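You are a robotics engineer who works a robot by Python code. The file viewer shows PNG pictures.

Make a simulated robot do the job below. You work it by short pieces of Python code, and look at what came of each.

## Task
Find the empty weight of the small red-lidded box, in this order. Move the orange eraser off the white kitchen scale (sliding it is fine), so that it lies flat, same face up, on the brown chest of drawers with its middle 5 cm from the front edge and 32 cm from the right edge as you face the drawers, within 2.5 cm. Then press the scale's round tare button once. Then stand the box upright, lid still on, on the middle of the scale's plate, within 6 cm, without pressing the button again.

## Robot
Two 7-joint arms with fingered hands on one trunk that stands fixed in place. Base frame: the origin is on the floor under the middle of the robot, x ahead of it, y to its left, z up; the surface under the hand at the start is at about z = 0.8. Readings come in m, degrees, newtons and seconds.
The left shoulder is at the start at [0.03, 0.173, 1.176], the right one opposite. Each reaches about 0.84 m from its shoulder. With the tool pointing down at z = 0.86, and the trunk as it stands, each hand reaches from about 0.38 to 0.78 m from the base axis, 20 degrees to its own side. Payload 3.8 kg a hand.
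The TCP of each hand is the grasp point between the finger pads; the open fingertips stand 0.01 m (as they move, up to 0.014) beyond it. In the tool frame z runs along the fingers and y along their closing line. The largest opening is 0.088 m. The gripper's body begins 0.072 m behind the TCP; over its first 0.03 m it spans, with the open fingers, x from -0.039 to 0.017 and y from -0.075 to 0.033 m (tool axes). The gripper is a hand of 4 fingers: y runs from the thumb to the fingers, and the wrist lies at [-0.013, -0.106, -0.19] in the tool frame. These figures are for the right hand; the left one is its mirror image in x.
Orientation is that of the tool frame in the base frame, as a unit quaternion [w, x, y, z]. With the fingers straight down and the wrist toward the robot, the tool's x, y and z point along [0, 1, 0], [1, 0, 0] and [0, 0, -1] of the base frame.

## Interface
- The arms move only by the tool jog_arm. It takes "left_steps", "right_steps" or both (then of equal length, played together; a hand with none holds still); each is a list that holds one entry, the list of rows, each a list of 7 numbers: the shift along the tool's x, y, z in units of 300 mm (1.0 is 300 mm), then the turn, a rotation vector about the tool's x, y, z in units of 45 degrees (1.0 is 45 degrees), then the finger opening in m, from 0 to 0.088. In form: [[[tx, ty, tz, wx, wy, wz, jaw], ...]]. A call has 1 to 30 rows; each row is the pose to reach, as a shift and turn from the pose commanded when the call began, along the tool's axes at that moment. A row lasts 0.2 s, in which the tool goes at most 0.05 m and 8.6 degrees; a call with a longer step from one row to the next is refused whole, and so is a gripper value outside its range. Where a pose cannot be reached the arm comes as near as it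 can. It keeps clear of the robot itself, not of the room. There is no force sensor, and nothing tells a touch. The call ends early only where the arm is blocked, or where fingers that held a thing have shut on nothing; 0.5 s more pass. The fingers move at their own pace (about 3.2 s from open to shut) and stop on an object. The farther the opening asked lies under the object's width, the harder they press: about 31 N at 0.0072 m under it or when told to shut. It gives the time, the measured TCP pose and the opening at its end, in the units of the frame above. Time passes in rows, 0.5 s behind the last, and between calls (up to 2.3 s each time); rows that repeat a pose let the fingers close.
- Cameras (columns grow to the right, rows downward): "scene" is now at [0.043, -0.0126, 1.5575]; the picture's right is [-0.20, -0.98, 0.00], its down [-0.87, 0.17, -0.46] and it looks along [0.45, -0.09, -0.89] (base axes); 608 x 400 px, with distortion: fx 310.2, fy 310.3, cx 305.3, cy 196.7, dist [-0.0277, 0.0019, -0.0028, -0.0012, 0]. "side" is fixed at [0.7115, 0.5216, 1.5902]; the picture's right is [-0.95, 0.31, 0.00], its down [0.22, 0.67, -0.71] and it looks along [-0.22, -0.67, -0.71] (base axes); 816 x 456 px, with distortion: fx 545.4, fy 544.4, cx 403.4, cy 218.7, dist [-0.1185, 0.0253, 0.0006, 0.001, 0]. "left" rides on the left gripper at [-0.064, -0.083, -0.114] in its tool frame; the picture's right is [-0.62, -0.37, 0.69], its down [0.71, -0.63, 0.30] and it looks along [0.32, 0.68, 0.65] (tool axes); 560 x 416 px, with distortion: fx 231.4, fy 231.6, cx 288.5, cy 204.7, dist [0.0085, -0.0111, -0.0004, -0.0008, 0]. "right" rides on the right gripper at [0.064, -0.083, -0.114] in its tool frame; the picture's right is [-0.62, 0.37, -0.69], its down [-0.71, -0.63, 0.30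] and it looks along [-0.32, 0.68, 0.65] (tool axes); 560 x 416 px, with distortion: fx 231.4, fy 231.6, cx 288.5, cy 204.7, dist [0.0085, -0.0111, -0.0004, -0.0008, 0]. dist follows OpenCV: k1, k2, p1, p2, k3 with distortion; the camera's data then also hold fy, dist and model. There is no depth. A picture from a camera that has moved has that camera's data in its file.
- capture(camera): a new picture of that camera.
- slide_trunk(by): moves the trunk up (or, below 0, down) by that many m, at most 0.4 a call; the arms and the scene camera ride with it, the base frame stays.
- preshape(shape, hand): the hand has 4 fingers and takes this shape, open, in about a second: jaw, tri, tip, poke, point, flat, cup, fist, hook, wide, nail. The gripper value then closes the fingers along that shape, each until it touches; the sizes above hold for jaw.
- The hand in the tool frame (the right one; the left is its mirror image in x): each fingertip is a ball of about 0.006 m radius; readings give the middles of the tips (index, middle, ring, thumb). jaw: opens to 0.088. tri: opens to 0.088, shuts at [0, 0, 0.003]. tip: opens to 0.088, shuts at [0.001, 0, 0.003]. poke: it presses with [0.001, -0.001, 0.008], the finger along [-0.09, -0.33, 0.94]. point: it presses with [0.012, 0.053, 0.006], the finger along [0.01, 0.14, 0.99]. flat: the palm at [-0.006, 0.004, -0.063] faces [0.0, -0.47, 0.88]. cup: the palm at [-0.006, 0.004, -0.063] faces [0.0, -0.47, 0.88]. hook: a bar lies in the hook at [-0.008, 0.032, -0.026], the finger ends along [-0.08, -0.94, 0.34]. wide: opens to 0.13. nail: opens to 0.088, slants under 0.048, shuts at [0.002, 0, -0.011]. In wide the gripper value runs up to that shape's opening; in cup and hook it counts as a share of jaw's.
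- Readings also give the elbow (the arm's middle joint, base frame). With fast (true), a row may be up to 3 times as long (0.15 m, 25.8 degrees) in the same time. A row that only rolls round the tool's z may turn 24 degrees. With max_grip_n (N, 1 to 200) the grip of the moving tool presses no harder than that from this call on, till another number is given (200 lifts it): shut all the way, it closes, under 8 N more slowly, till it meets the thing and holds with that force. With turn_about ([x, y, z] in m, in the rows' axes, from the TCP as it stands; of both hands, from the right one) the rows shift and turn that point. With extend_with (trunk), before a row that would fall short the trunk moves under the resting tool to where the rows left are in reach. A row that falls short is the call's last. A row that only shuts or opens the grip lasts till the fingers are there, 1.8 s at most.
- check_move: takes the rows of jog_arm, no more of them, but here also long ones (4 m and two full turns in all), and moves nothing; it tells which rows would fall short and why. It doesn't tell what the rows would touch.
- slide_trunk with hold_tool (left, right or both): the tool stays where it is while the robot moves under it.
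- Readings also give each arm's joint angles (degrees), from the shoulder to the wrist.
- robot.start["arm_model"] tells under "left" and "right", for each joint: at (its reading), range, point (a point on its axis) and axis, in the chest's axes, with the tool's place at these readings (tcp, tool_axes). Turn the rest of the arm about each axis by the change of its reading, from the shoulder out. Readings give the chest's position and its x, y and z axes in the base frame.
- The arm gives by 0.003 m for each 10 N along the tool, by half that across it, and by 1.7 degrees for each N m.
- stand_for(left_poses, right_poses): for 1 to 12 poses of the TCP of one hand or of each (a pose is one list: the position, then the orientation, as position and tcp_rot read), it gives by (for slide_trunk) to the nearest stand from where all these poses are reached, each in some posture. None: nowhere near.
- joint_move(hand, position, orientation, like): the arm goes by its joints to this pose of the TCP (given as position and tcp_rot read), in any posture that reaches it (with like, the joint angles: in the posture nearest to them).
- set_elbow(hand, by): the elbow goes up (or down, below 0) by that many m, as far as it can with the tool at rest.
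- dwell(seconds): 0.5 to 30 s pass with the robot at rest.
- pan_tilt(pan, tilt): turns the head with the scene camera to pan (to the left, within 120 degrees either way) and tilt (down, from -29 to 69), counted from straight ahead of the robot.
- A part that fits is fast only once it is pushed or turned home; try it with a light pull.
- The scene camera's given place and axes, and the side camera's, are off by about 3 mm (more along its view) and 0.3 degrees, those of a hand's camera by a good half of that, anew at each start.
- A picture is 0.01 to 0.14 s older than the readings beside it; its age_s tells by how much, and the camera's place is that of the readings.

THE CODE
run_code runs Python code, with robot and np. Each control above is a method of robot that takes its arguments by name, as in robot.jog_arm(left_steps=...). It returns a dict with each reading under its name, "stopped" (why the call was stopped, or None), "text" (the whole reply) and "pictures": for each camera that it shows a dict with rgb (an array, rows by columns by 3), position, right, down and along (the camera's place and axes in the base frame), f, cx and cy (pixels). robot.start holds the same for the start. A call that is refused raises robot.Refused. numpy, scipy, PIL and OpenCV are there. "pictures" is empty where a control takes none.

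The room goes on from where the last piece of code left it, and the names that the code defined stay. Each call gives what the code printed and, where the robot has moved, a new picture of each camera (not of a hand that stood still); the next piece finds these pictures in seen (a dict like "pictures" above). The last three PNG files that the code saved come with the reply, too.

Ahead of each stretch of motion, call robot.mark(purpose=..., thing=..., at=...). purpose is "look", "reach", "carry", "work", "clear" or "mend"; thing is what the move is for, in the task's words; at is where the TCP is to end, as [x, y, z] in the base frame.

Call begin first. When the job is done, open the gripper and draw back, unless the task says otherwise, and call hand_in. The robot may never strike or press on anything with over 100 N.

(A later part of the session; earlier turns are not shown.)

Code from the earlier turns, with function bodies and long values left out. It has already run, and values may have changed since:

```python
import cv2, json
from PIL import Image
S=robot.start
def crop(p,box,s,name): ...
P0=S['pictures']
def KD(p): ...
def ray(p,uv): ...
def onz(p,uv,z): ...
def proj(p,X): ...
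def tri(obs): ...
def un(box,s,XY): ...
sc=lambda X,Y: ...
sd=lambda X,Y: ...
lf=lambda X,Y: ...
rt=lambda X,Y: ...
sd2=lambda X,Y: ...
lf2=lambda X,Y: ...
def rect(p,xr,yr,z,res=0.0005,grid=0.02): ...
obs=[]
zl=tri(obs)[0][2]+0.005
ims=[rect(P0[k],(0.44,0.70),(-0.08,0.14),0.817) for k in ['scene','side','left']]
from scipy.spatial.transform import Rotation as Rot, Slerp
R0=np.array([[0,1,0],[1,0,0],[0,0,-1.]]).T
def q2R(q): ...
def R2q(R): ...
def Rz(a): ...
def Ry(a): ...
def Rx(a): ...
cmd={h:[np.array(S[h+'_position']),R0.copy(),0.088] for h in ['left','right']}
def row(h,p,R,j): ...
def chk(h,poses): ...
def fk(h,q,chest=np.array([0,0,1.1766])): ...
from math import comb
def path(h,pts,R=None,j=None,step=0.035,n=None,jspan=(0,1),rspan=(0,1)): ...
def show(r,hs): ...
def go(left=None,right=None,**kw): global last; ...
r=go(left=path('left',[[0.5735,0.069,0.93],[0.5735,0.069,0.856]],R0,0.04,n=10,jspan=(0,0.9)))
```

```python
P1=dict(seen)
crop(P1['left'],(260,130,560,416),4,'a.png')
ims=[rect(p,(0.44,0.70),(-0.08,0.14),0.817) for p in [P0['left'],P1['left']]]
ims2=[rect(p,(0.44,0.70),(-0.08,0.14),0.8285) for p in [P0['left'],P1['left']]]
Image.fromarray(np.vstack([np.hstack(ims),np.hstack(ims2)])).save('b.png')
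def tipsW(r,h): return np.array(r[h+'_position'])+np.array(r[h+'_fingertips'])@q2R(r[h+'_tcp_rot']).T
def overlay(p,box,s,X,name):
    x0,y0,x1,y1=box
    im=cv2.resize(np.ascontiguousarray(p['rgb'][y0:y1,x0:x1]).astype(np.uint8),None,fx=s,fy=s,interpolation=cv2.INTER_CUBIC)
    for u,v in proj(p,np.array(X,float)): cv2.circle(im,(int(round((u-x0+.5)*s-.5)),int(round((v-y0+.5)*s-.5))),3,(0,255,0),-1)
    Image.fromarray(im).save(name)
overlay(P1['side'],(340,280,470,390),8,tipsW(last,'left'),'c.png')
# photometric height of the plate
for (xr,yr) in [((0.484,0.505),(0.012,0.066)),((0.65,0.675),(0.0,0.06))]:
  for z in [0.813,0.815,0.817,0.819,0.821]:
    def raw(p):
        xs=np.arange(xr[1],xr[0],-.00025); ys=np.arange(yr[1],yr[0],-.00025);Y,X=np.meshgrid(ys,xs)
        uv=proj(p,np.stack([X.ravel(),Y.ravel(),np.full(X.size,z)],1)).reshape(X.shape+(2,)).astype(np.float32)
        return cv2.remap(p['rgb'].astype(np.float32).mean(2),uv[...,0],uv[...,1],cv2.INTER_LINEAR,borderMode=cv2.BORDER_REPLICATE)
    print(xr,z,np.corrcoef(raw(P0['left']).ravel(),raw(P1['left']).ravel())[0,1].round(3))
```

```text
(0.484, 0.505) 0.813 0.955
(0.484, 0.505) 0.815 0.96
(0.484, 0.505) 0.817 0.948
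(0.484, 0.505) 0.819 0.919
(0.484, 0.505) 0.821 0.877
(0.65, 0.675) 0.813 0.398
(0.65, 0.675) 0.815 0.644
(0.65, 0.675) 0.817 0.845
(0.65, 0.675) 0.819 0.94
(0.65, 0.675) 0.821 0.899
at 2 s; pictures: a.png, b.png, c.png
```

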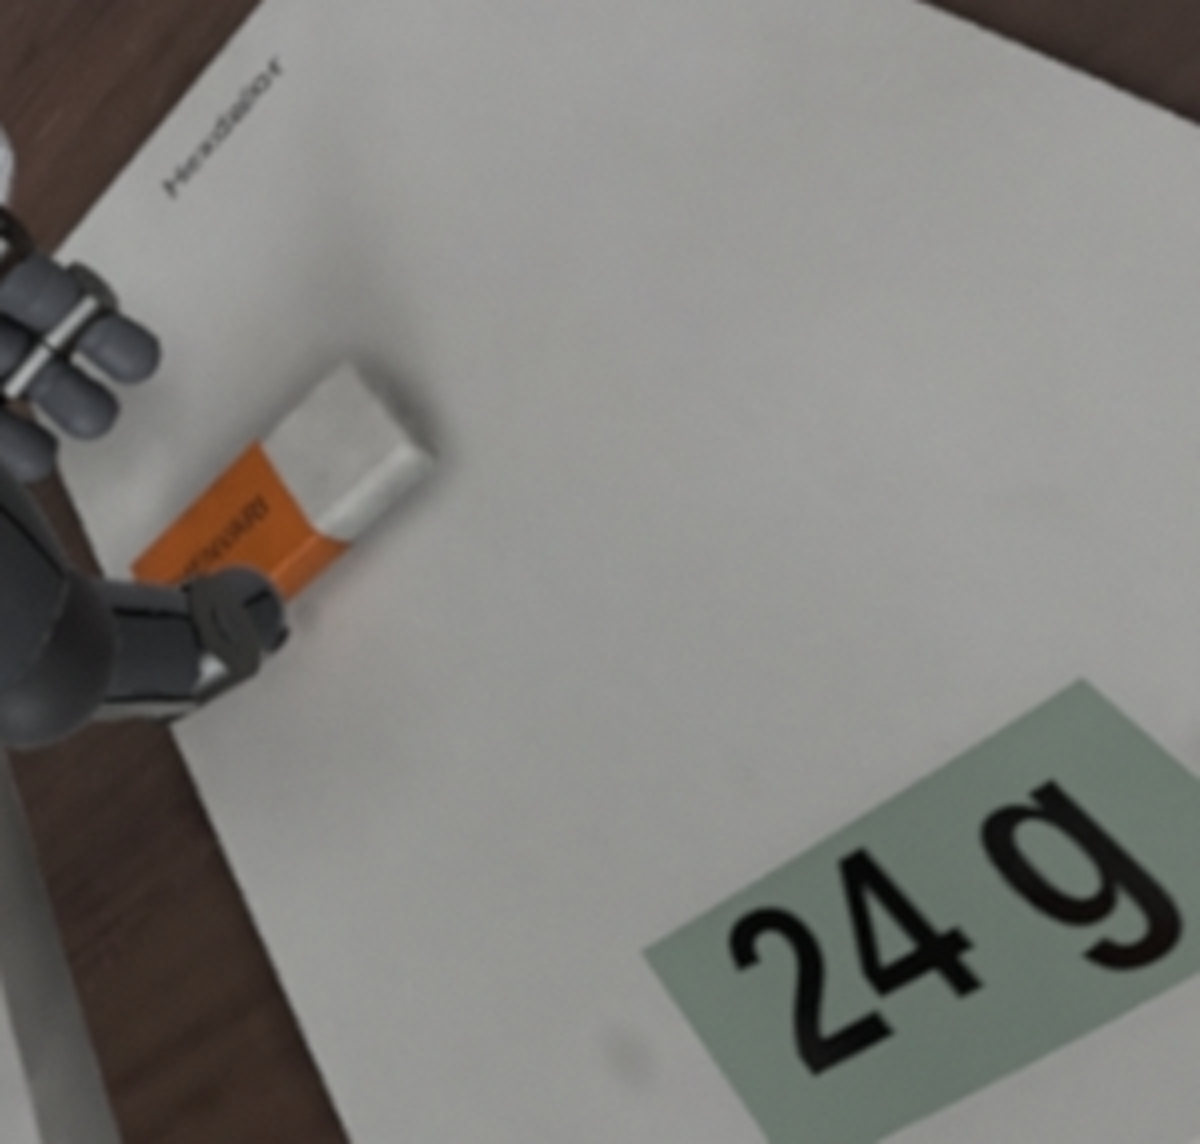

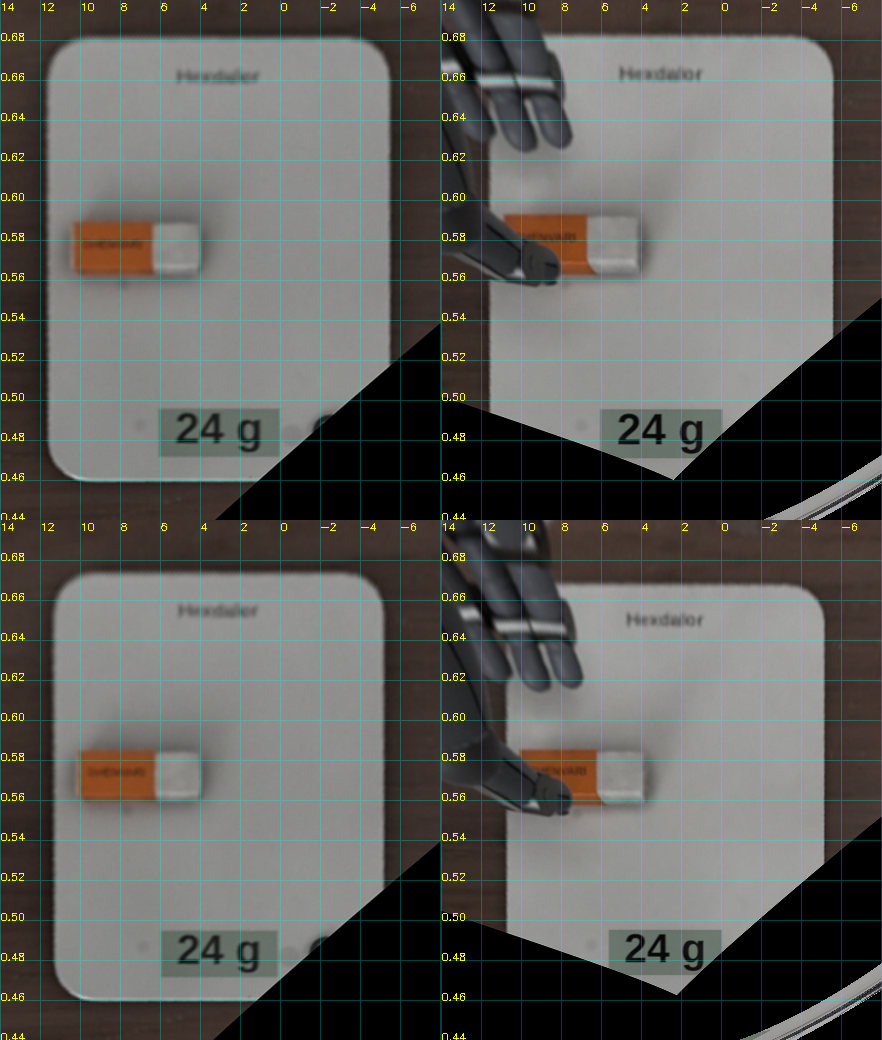

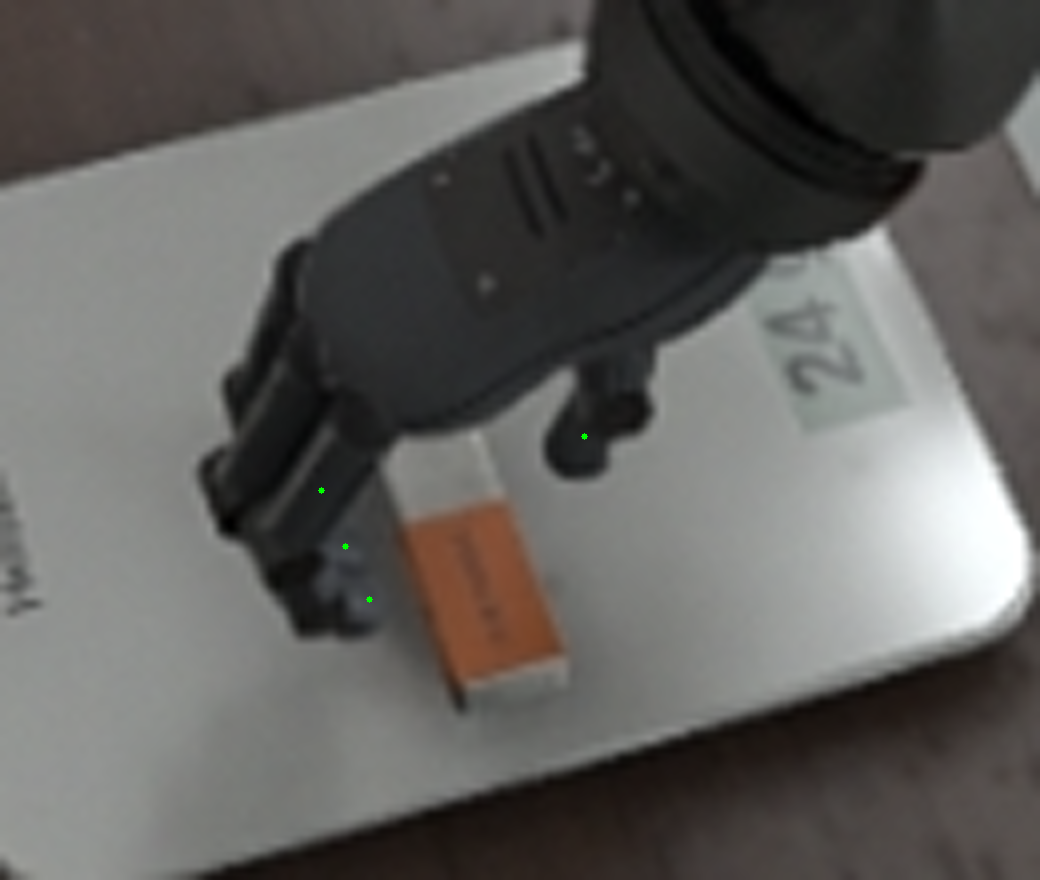

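```python
print(P1['left']['position'])
g=[0.5735,0.069,0.8277]
ps=path('left',[g],R0,0.036,n=4)+[(g,R0,0.0)]
r=go(left=ps,max_grip_n=10)
```

```text
[0.4919 0.0032 0.9697]
t 5.3 stopped None
  left position [0.5758, 0.0681, 0.8282]
  left tcp_rot [0.0, 0.707, 0.707, 0.001]
  left gripper_width 0.0142
  left shape jaw
  left fingertips [[-0.0048, 0.0144, 0.0034], [0.0092, 0.0123, 0.0039], [0.0226, 0.0098, 0.0011], [-0.0009, -0.017, 0.0032]]
  left joint angles [-39.5, 83.8, -49.5, 93.9, -37.1, -20.0, 72.6]
  left elbow [0.2967, 0.0039, 1.2502]
 chest [-0.0005, 0.0002, 1.1771]
at 5 s; pictures: scene, left, side
```

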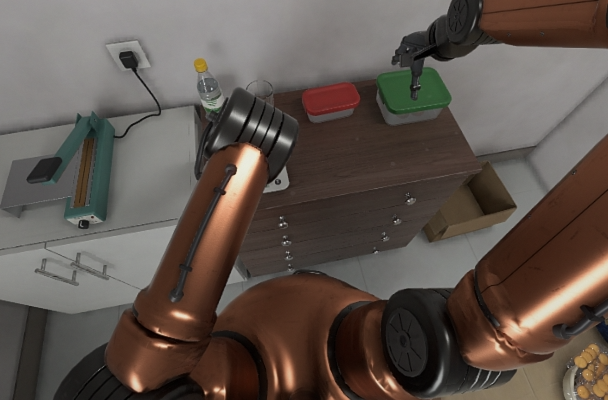

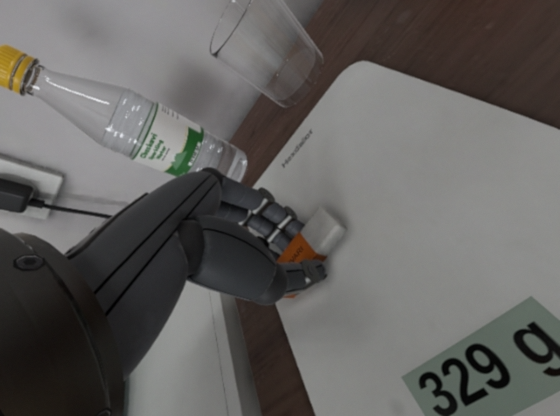

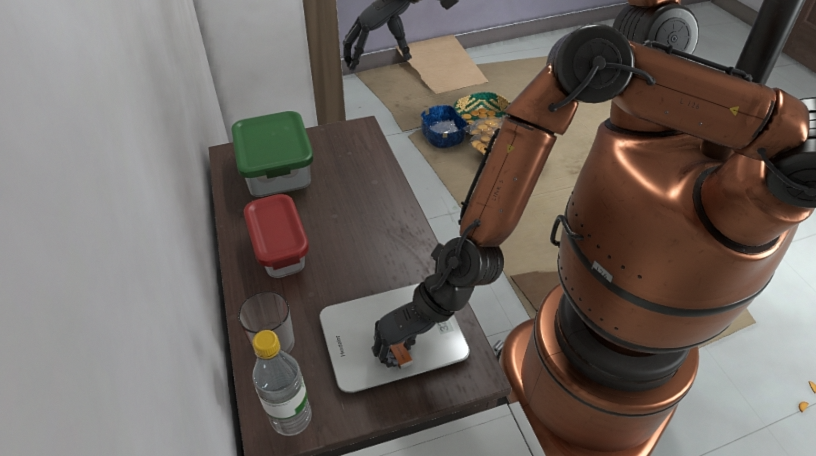

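```python
P2=dict(seen)
overlay(P2['left'],(240,170,380,320),8,tipsW(last,'left'),'a.png')
overlay(P2['side'],(360,310,440,385),12,tipsW(last,'left'),'b.png')
```

```text
at 5 s; pictures: a.png, b.png
```

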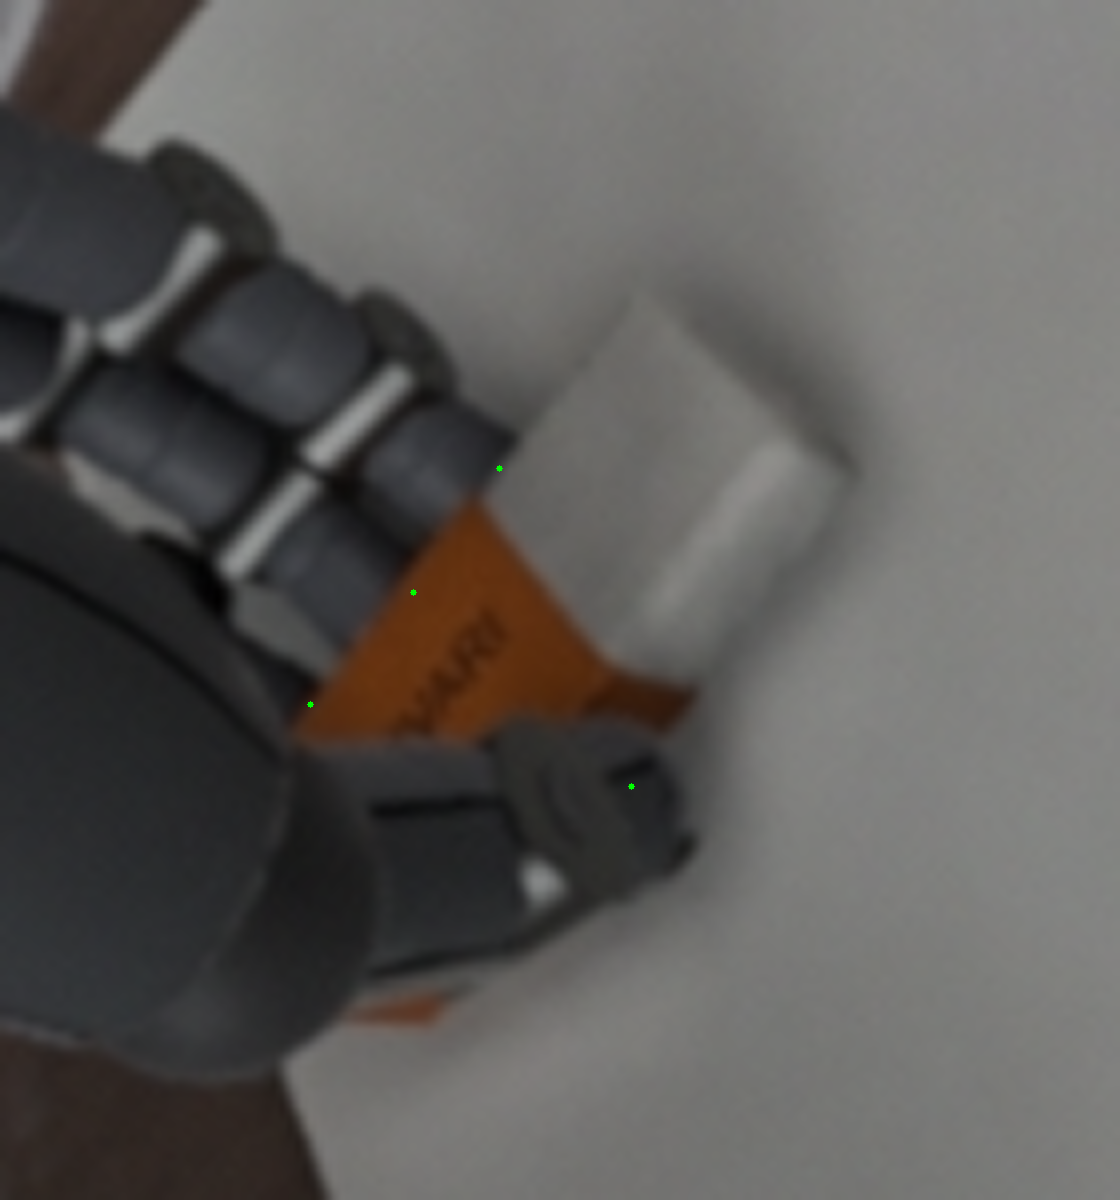

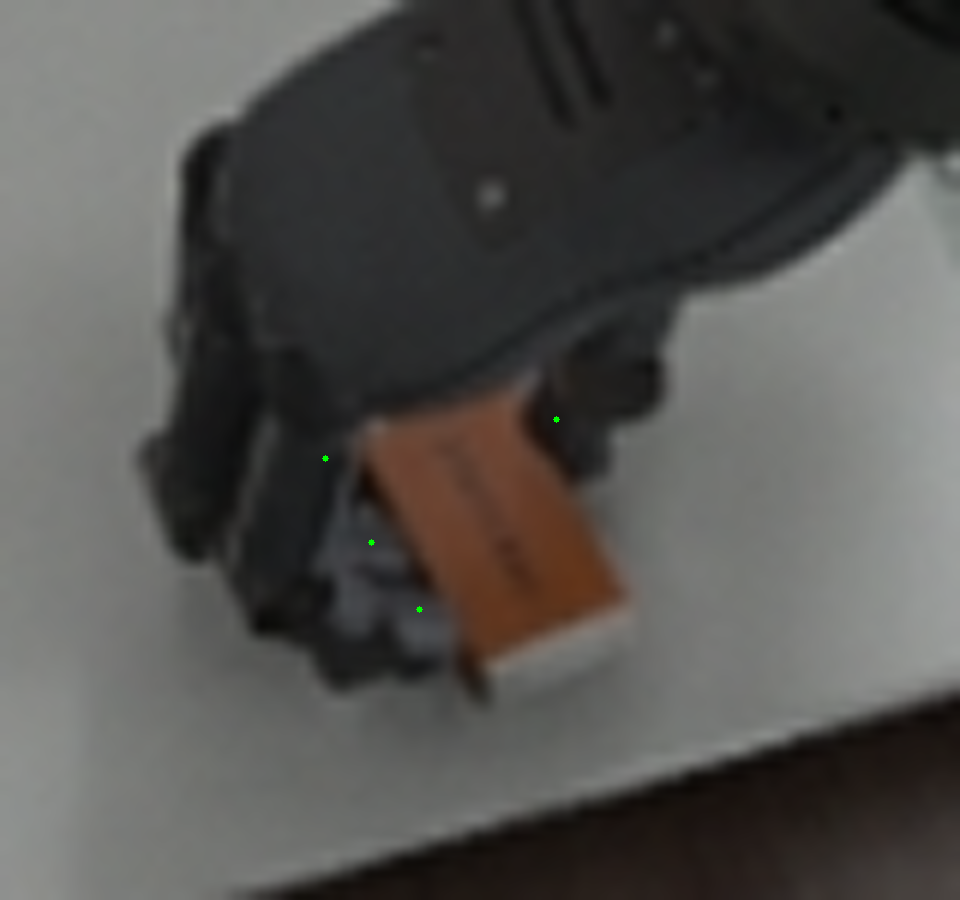

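```python
a=lambda X,Y:(P2['left'],un((240,170),8,(X,Y))); b=lambda X,Y:(P2['side'],un((360,310),12,(X,Y)))
print(tri([a(474,495),b(366,436)]),tri([a(605,660),b(512,388)]))
robot.mark(purpose='carry',thing='orange eraser',at=[0.470,-0.297,0.810])
r=go(left=path('left',[[0.5735,0.069,0.848],[0.571,0.060,0.858]],R0,0.0,n=4))
```

```text
(array([0.5853, 0.0643, 0.83  ]), [array([0.1, 0.9]), array([-0.4, -0.2])]) (array([0.5646, 0.0623, 0.8291]), [array([0.2, 2.1]), array([-0.7, -0.3])])
t 6.4 stopped None
  left position [0.5711, 0.0603, 0.8582]
  left tcp_rot [0.0, 0.707, 0.707, 0.001]
  left gripper_width 0.0146
  left shape jaw
  left fingertips [[-0.0048, 0.0144, 0.0034], [0.0092, 0.0123, 0.0039], [0.0226, 0.0098, 0.0011], [-0.0009, -0.017, 0.0032]]
  left joint angles [-42.0, 79.3, -49.2, 96.9, -40.1, -18.0, 74.1]
  left elbow [0.2866, 0.0031, 1.278]
 chest [-0.0004, 0.0001, 1.1768]
at 6 s; pictures: scene, left, side
```

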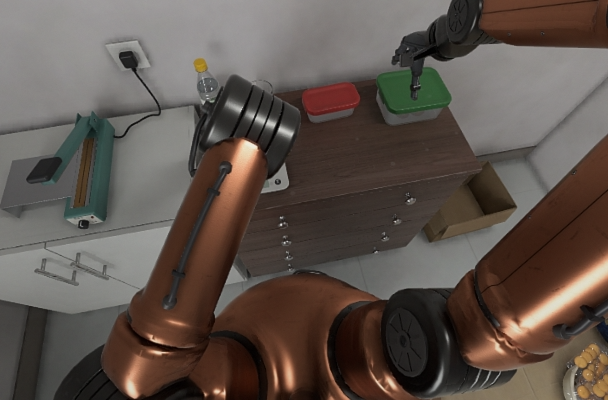

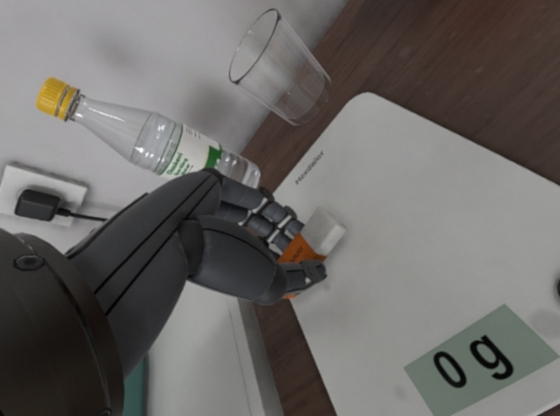

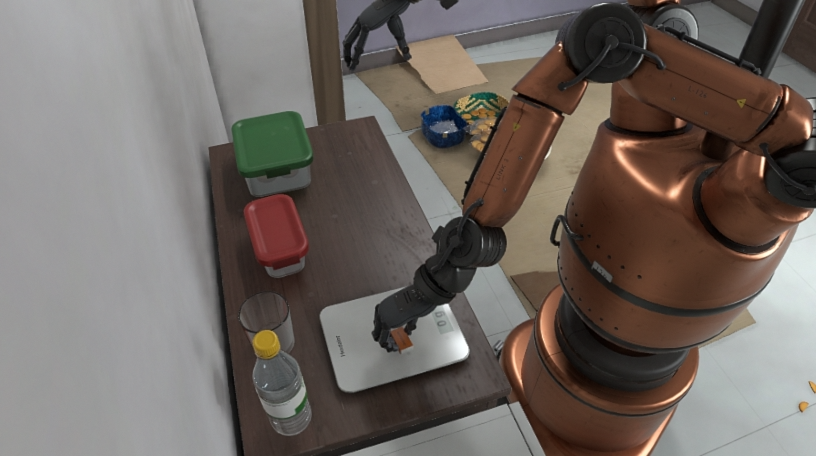

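```python
P3=dict(seen)
Re=Rz(-12)@R0
ps=path('left',[[0.555,0.01,0.875],[0.471,-0.299,0.875],[0.471,-0.299,0.819]],Re,0.0,step=0.04)
c=chk('left',ps)
if 'every row is in reach' in c['text']: r=go(left=ps)
```

```text
every row is in reach
left fingertips at the last pose, as now bent (base frame): [[0.484, -0.307, 0.816], [0.485, -0.293, 0.815], [0.486, -0.279, 0.818], [0.454, -0.296, 0.816]]
t 10.0 stopped None
  left position [0.4707, -0.2992, 0.8186]
  left tcp_rot [0.001, 0.776, 0.631, 0.001]
  left gripper_width 0.0154
  left shape jaw
  left fingertips [[-0.0042, 0.0123, 0.0037], [0.0097, 0.0112, 0.0027], [0.0235, 0.01, 0.0004], [-0.0002, -0.0171, 0.0037]]
  left joint angles [-60.1, 98.0, -26.4, 57.1, -33.4, 20.2, 78.4]
  left elbow [0.2018, -0.1018, 1.1977]
 chest [0.0009, -0.0003, 1.1762]
at 10 s; pictures: scene, left, side
```

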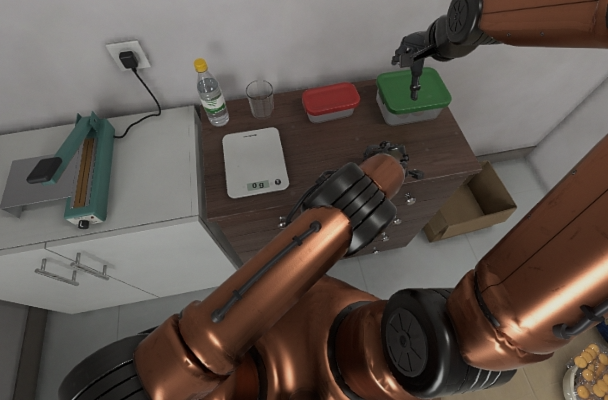

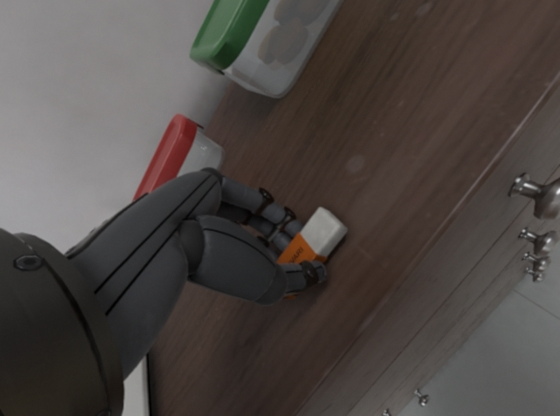

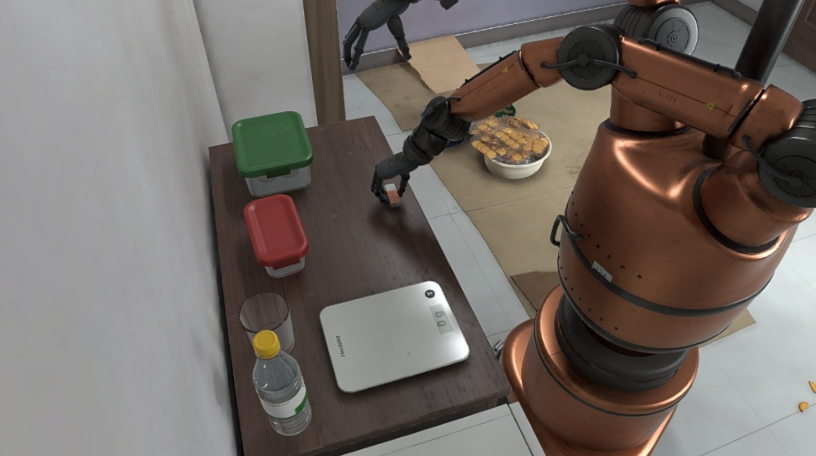

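```python
P4=dict(seen)
print(tri([sc(852,494),sd(554,276),(P4['left'],np.array([356,165.]))]))
for z in [0.796,0.798,0.80,0.802]:
    print(z,onz(P4['left'],(356,165),z).round(4),onz(P4['left'],(495,153),z).round(4),onz(P4['left'],(300,392),z).round(4))
ims=[rect(p,(0.38,0.62),(-0.64,-0.22),0.799) for p in [P4['left'],P4['side']]]
Image.fromarray(np.vstack(ims)).save('b.png')
overlay(P4['left'],(240,170,380,320),6,tipsW(last,'left'),'a.png')
```

```text
(array([ 0.4897, -0.3644,  0.799 ]), [array([ 0.5, -0.3]), array([-0.1,  0.1]), array([-0.2,  2.4])])
0.796 [ 0.4934 -0.3665  0.796 ] [ 0.4238 -0.4012  0.796 ] [ 0.4264 -0.2248  0.796 ]
0.798 [ 0.4917 -0.3662  0.798 ] [ 0.4232 -0.4004  0.798 ] [ 0.4257 -0.2266  0.798 ]
0.8 [ 0.49   -0.3659  0.8   ] [ 0.4225 -0.3996  0.8   ] [ 0.425  -0.2284  0.8   ]
0.802 [ 0.4883 -0.3656  0.802 ] [ 0.4218 -0.3988  0.802 ] [ 0.4243 -0.2301  0.802 ]
at 10 s; pictures: b.png, a.png
```

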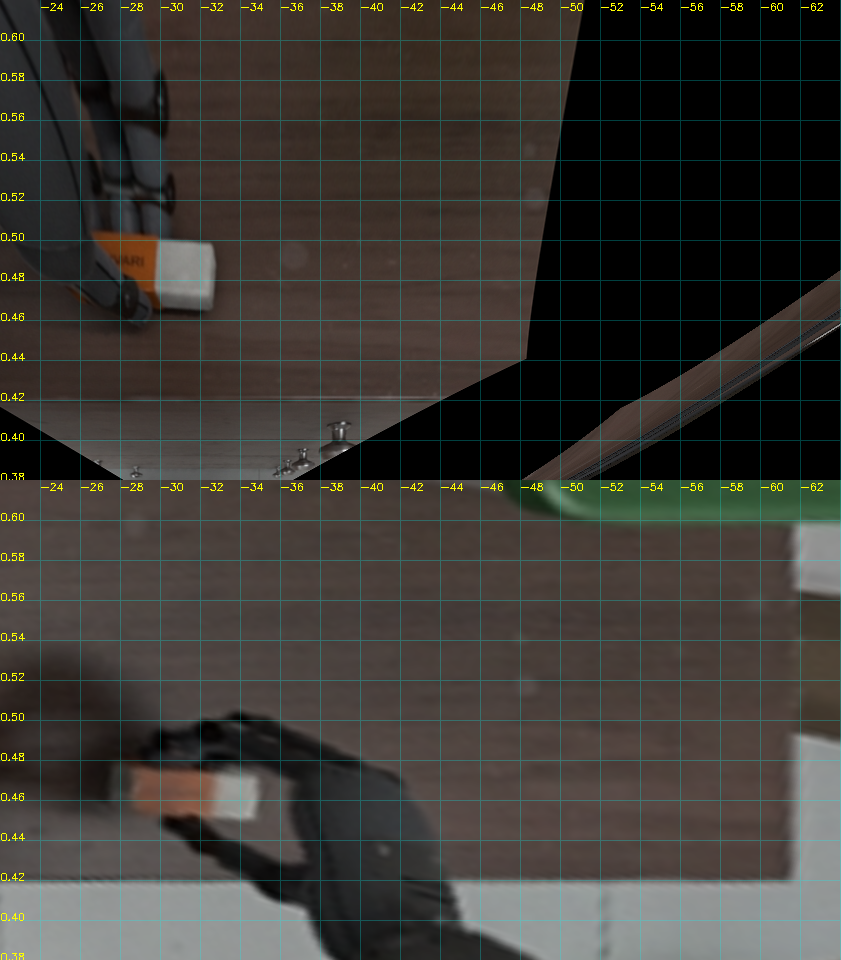

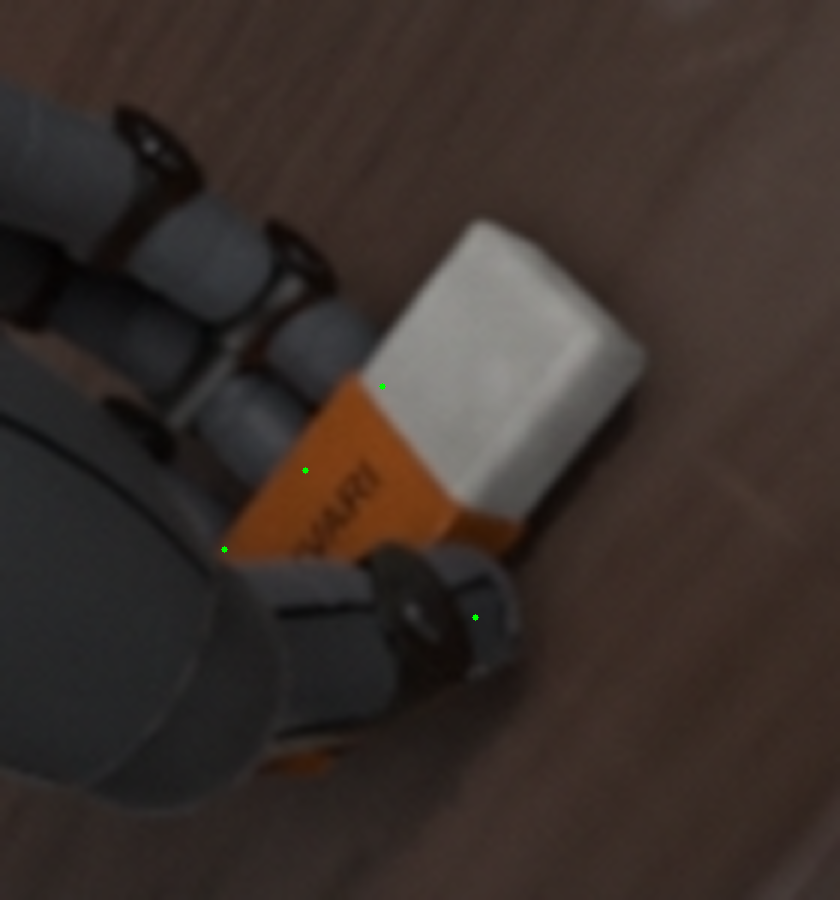

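```python
g=[0.472,-0.299,0.811]
r=go(left=path('left',[g],Re,0.0,n=2))
robot.mark(purpose='clear',thing='orange eraser',at=[0.472,-0.297,0.84])
r=go(left=[(g,Re,0.042),([0.472,-0.299,0.820],Re,0.042),([0.472,-0.297,0.84],Re,0.042)])
robot.mark(purpose='reach',thing="scale's round tare button",at=[0.484,-0.023,0.86])
ps=path('left',[[0.474,-0.27,0.885],[0.484,-0.05,0.885],[0.484,-0.023,0.862]],R0,0.042,step=0.042)
c=chk('left',ps)
if r['left_gripper_width']>0.035 and 'every row is in reach' in c['text']:
    r=go(left=ps)
    last=robot.preshape(shape='poke',hand='left'); print(last['text'])
```

```text
t 10.7 stopped None
  left position [0.4731, -0.2988, 0.8114]
  left tcp_rot [0.001, 0.776, 0.631, 0.001]
  left gripper_width 0.0154
  left shape jaw
  left fingertips [[-0.0042, 0.0123, 0.0037], [0.0097, 0.0112, 0.0027], [0.0235, 0.01, 0.0004], [-0.0002, -0.0171, 0.0037]]
  left joint angles [-59.5, 99.4, -26.3, 55.3, -33.3, 20.5, 78.3]
  left elbow [0.2011, -0.1017, 1.1883]
 chest [0.0009, -0.0004, 1.1762]
t 12.6 stopped None
  left position [0.4739, -0.297, 0.8397]
  left tcp_rot [0.001, 0.776, 0.631, 0.0]
  left gripper_width 0.0423
  left shape jaw
  left fingertips [[-0.0054, 0.0268, 0.0033], [0.009, 0.0263, 0.0028], [0.0231, 0.0271, -0.0002], [0.0001, -0.0282, 0.0021]]
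  left joint angles [-60.6, 94.7, -26.0, 59.9, -33.2, 20.4, 77.1]
  left elbow [0.1973, -0.0983, 1.2145]
 chest [0.0009, -0.0003, 1.1762]
every row is in reach
left fingertips at the last pose, as now bent (base frame): [[0.511, -0.028, 0.859], [0.511, -0.014, 0.859], [0.511, 0.0, 0.862], [0.456, -0.023, 0.86]]
t 15.2 stopped None
  left position [0.4845, -0.0234, 0.8613]
  left tcp_rot [-0.001, 0.708, 0.706, -0.001]
  left gripper_width 0.0423
  left shape jaw
  left fingertips [[-0.0054, 0.0268, 0.0033], [0.009, 0.0263, 0.0028], [0.0231, 0.0271, -0.0002], [0.0001, -0.0282, 0.0021]]
  left joint angles [-63.5, 84.5, -51.2, 110.1, -29.9, -19.8, 81.4]
  left elbow [0.2003, -0.0826, 1.2776]
 chest [-0.0, 0.0003, 1.1757]
time: 16.8
left_position: [0.4843, -0.0237, 0.8614]
left_tcp_rot: [-0.001, 0.708, 0.706, 0.0]
left_gripper_width: 0.0
left_shape: poke
left_fingertips: [[-0.0006, 0.0046, 0.0039], [0.0069, -0.0026, -0.0373], [0.0209, -0.0065, -0.0404], [-0.0097, 0.0012, -0.0315]]
left_joint angles: [-63.5, 84.5, -51.1, 110.0, -29.9, -19.7, 81.4]
left_elbow: [0.2007, -0.0847, 1.2791]
right_position: [0.486, -0.3044, 1.1272]
right_tcp_rot: [0.001, 0.707, 0.707, 0.0]
right_gripper_width: 0.0877
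right_shape: jaw
right_fingertips: [[0.0046, 0.0491, 0.0016], [-0.0087, 0.0496, 0.0032], [-0.0235, 0.0502, -0.0003], [0.0008, -0.0497, 0.001]]
right_joint angles: [6.9, 9.9, -7.7, 112.5, -18.6, 17.7, -5.1]
right_elbow: [0.1187, -0.2959, 1.4631]
trunk travel left (down, up): [-0.183, 0.407]
chest position: [-0.0, 0.0003, 1.1757]
chest axes: [[1.0, 0.0, -0.0002], [0.0, 1.0, 0.0002], [0.0002, -0.0002, 1.0]]
head pan, tilt: [-11.3, 62.5]
at 17 s; pictures: scene, left, side
```

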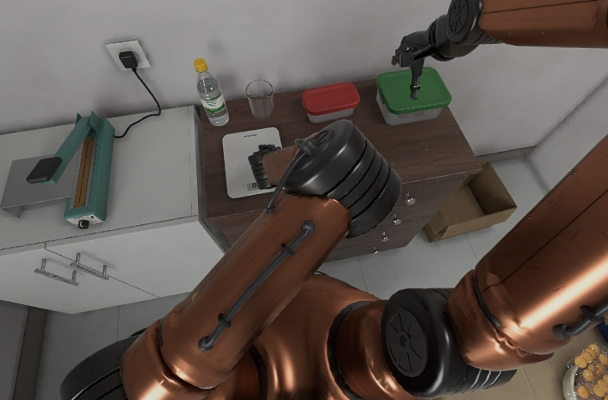

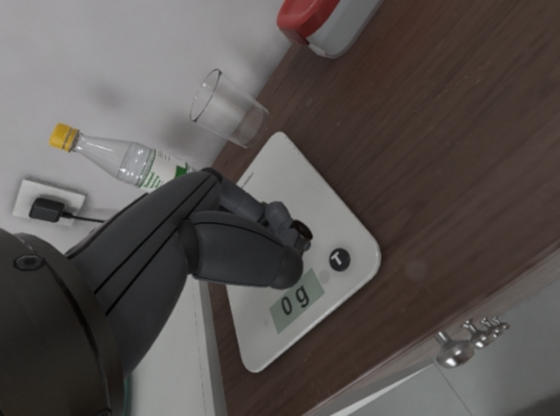

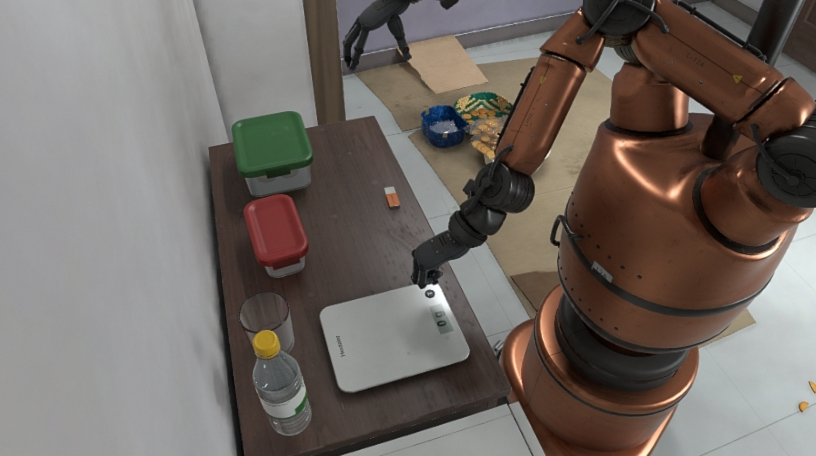

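```python
P5=dict(seen)
pr=robot.capture(camera='right')['pictures']['right']
ims=[rect(p,(0.38,0.56),(-0.64,-0.22),0.811) for p in [pr,P5['side']]]
Image.fromarray(np.vstack(ims)).save('b.png')
tw=tipsW(last,'left'); print(tw)
overlay(P5['left'],(270,190,390,310),8,list(tw[:1])+[[0.484,-0.023,0.818]],'a.png')
ims=[rect(p,(0.45,0.52),(-0.06,0.02),0.817,0.0002,0.01) for p in [P5['left'],P5['side'],P0['scene']]]
Image.fromarray(np.hstack(ims)).save('c.png')
```

```text
[[ 0.48889277 -0.02430748  0.85749264]
 [ 0.48177222 -0.01684551  0.89871335]
 [ 0.47791624 -0.00283895  0.90183865]
 [ 0.48551704 -0.03344796  0.89288454]]
at 17 s; pictures: b.png, a.png, c.png
```

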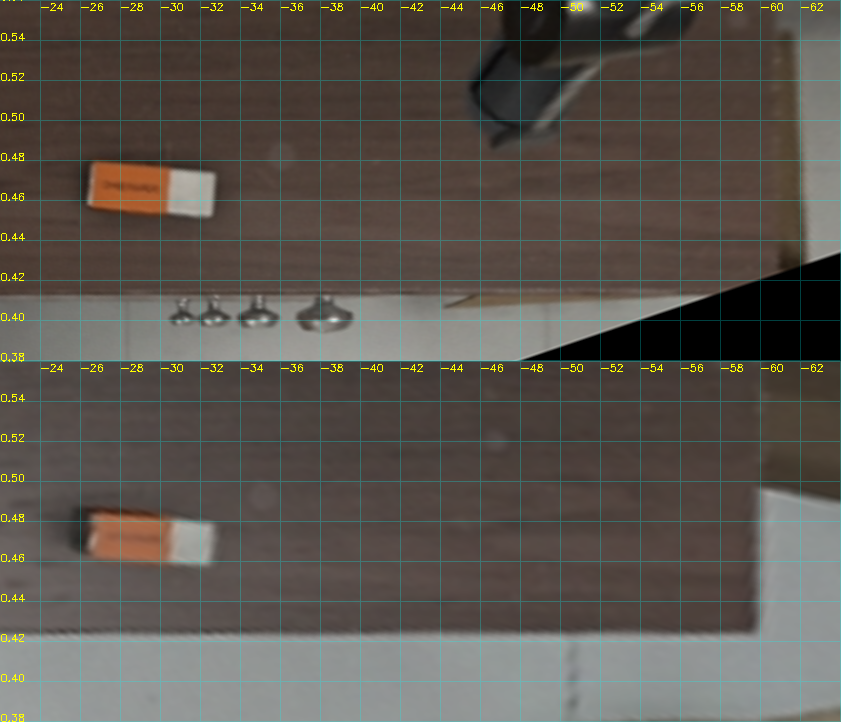

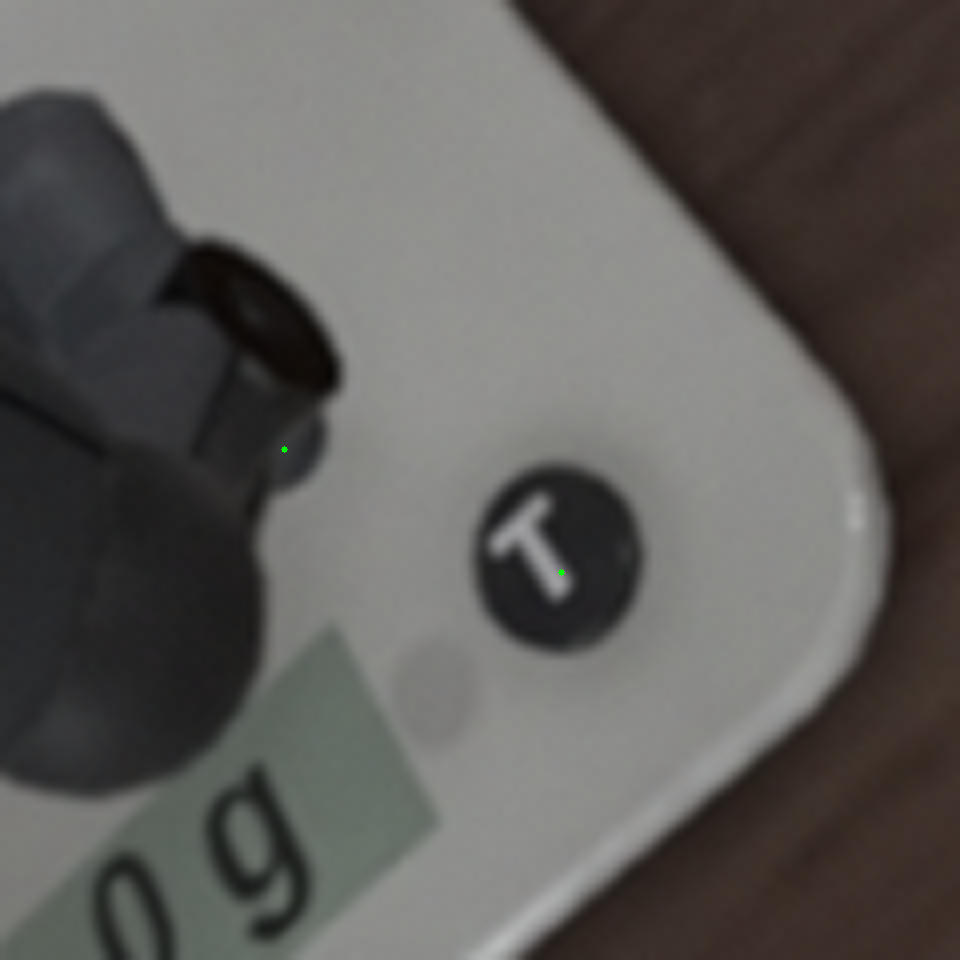

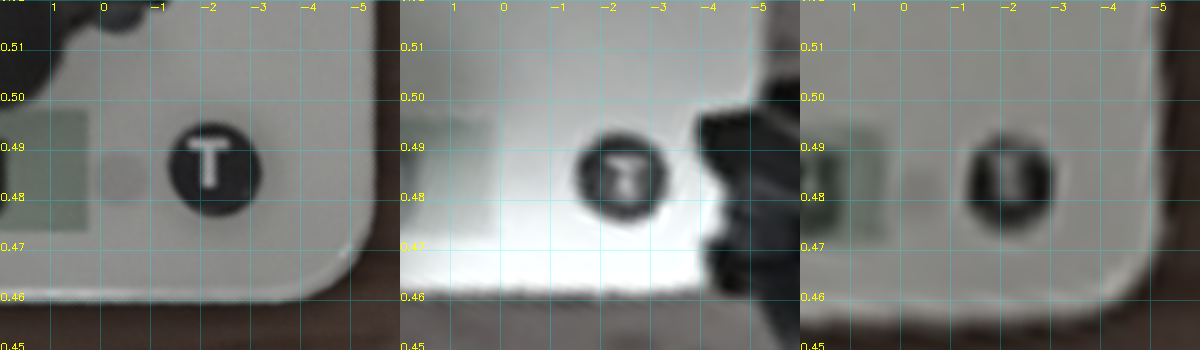

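```python
cmd['left'][2]=0.0
robot.mark(purpose='work',thing="scale's round tare button",at=[0.482,-0.022,0.825])
ps=[([0.4835,-0.0228,0.856],R0,0.),([0.4825,-0.0223,0.846],R0,0.),([0.4818,-0.022,0.837],R0,0.),([0.4818,-0.022,0.831],R0,0.),([0.4818,-0.022,0.8275],R0,0.),([0.4818,-0.022,0.825],R0,0.)]
r=go(left=ps)
pl=robot.capture(camera='left')['pictures']['left']
overlay(pl,(200,170,390,370),5,list(tipsW(r,'left')[:1]),'a.png')
```

```text
t 18.5 stopped None
  left position [0.4829, -0.0229, 0.8281]
  left tcp_rot [0.002, 0.708, 0.707, 0.001]
  left gripper_width 0.0
  left shape poke
  left fingertips [[-0.0019, -0.0003, 0.0021], [0.0081, -0.0032, -0.0404], [0.0208, -0.0061, -0.046], [-0.0051, -0.0028, -0.0337]]
  left joint angles [-62.9, 90.7, -50.7, 107.8, -25.0, -22.1, 81.0]
  left elbow [0.2025, -0.0919, 1.246]
 chest [-0.0003, 0.0004, 1.1757]
at 19 s; pictures: scene, left, side, a.png
```

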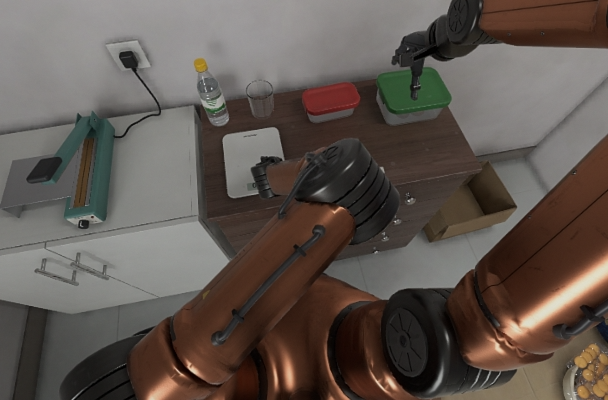

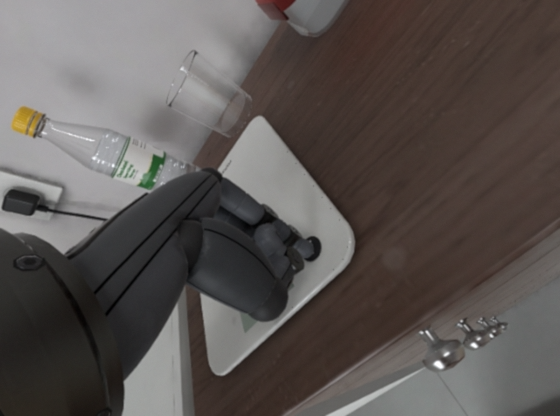

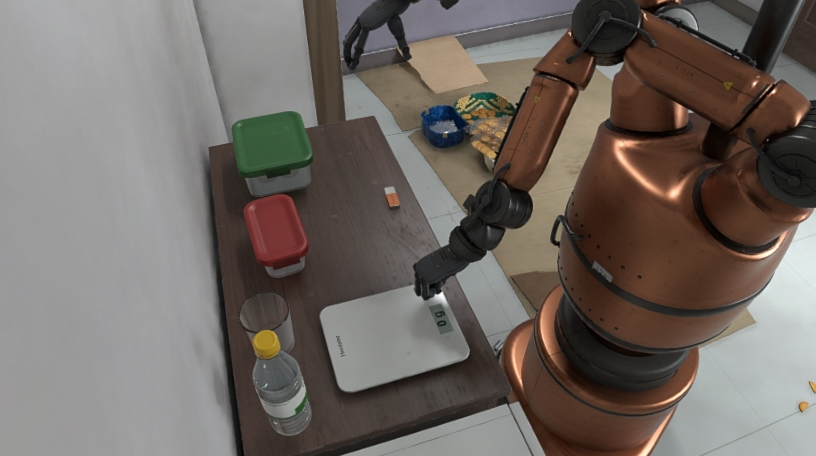

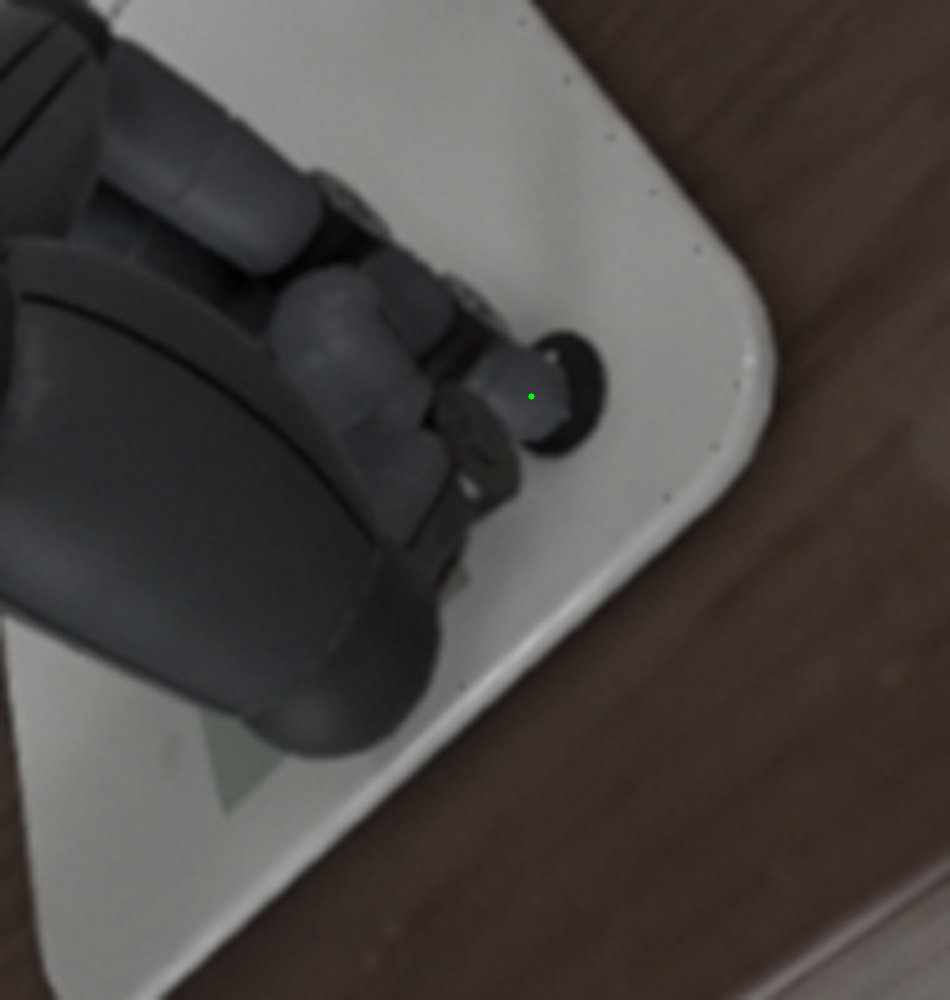

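```python
P6=dict(seen)
print(P5['left']['position'],P6['left']['position'],pl['position'])
ims=[rect(p,(0.45,0.52),(-0.06,0.01),0.818,0.00015,0.01) for p in [P5['left'],P6['left']]]
ims2=[rect(p,(0.45,0.52),(-0.06,0.01),0.818,0.00015,0.01) for p in [P5['side'],P3['left']]]
Image.fromarray(np.vstack([np.hstack(ims),np.hstack(ims2)])).save('c.png')
def cr(p,box,s,gain=1):
    x0,y0,x1,y1=box
    return cv2.resize(np.clip(p['rgb'][y0:y1,x0:x1].astype(float)*gain,0,255).astype(np.uint8),None,fx=s,fy=s,interpolation=cv2.INTER_CUBIC)
Image.fromarray(np.hstack([cr(P5['left'],(319,240,359,280),16,2.5),cr(P6['left'],(290,228,330,268),16,2.5)])).save('a.png')
Image.fromarray(np.hstack([cr(P5['side'],(405,270,470,345),9),cr(P6['side'],(405,270,470,345),9)])).save('b.png')
```

```text
[ 0.4031 -0.0882  0.9758] [ 0.4007 -0.0876  0.9417] [ 0.4007 -0.0876  0.9417]
at 19 s; pictures: c.png, a.png, b.png
```

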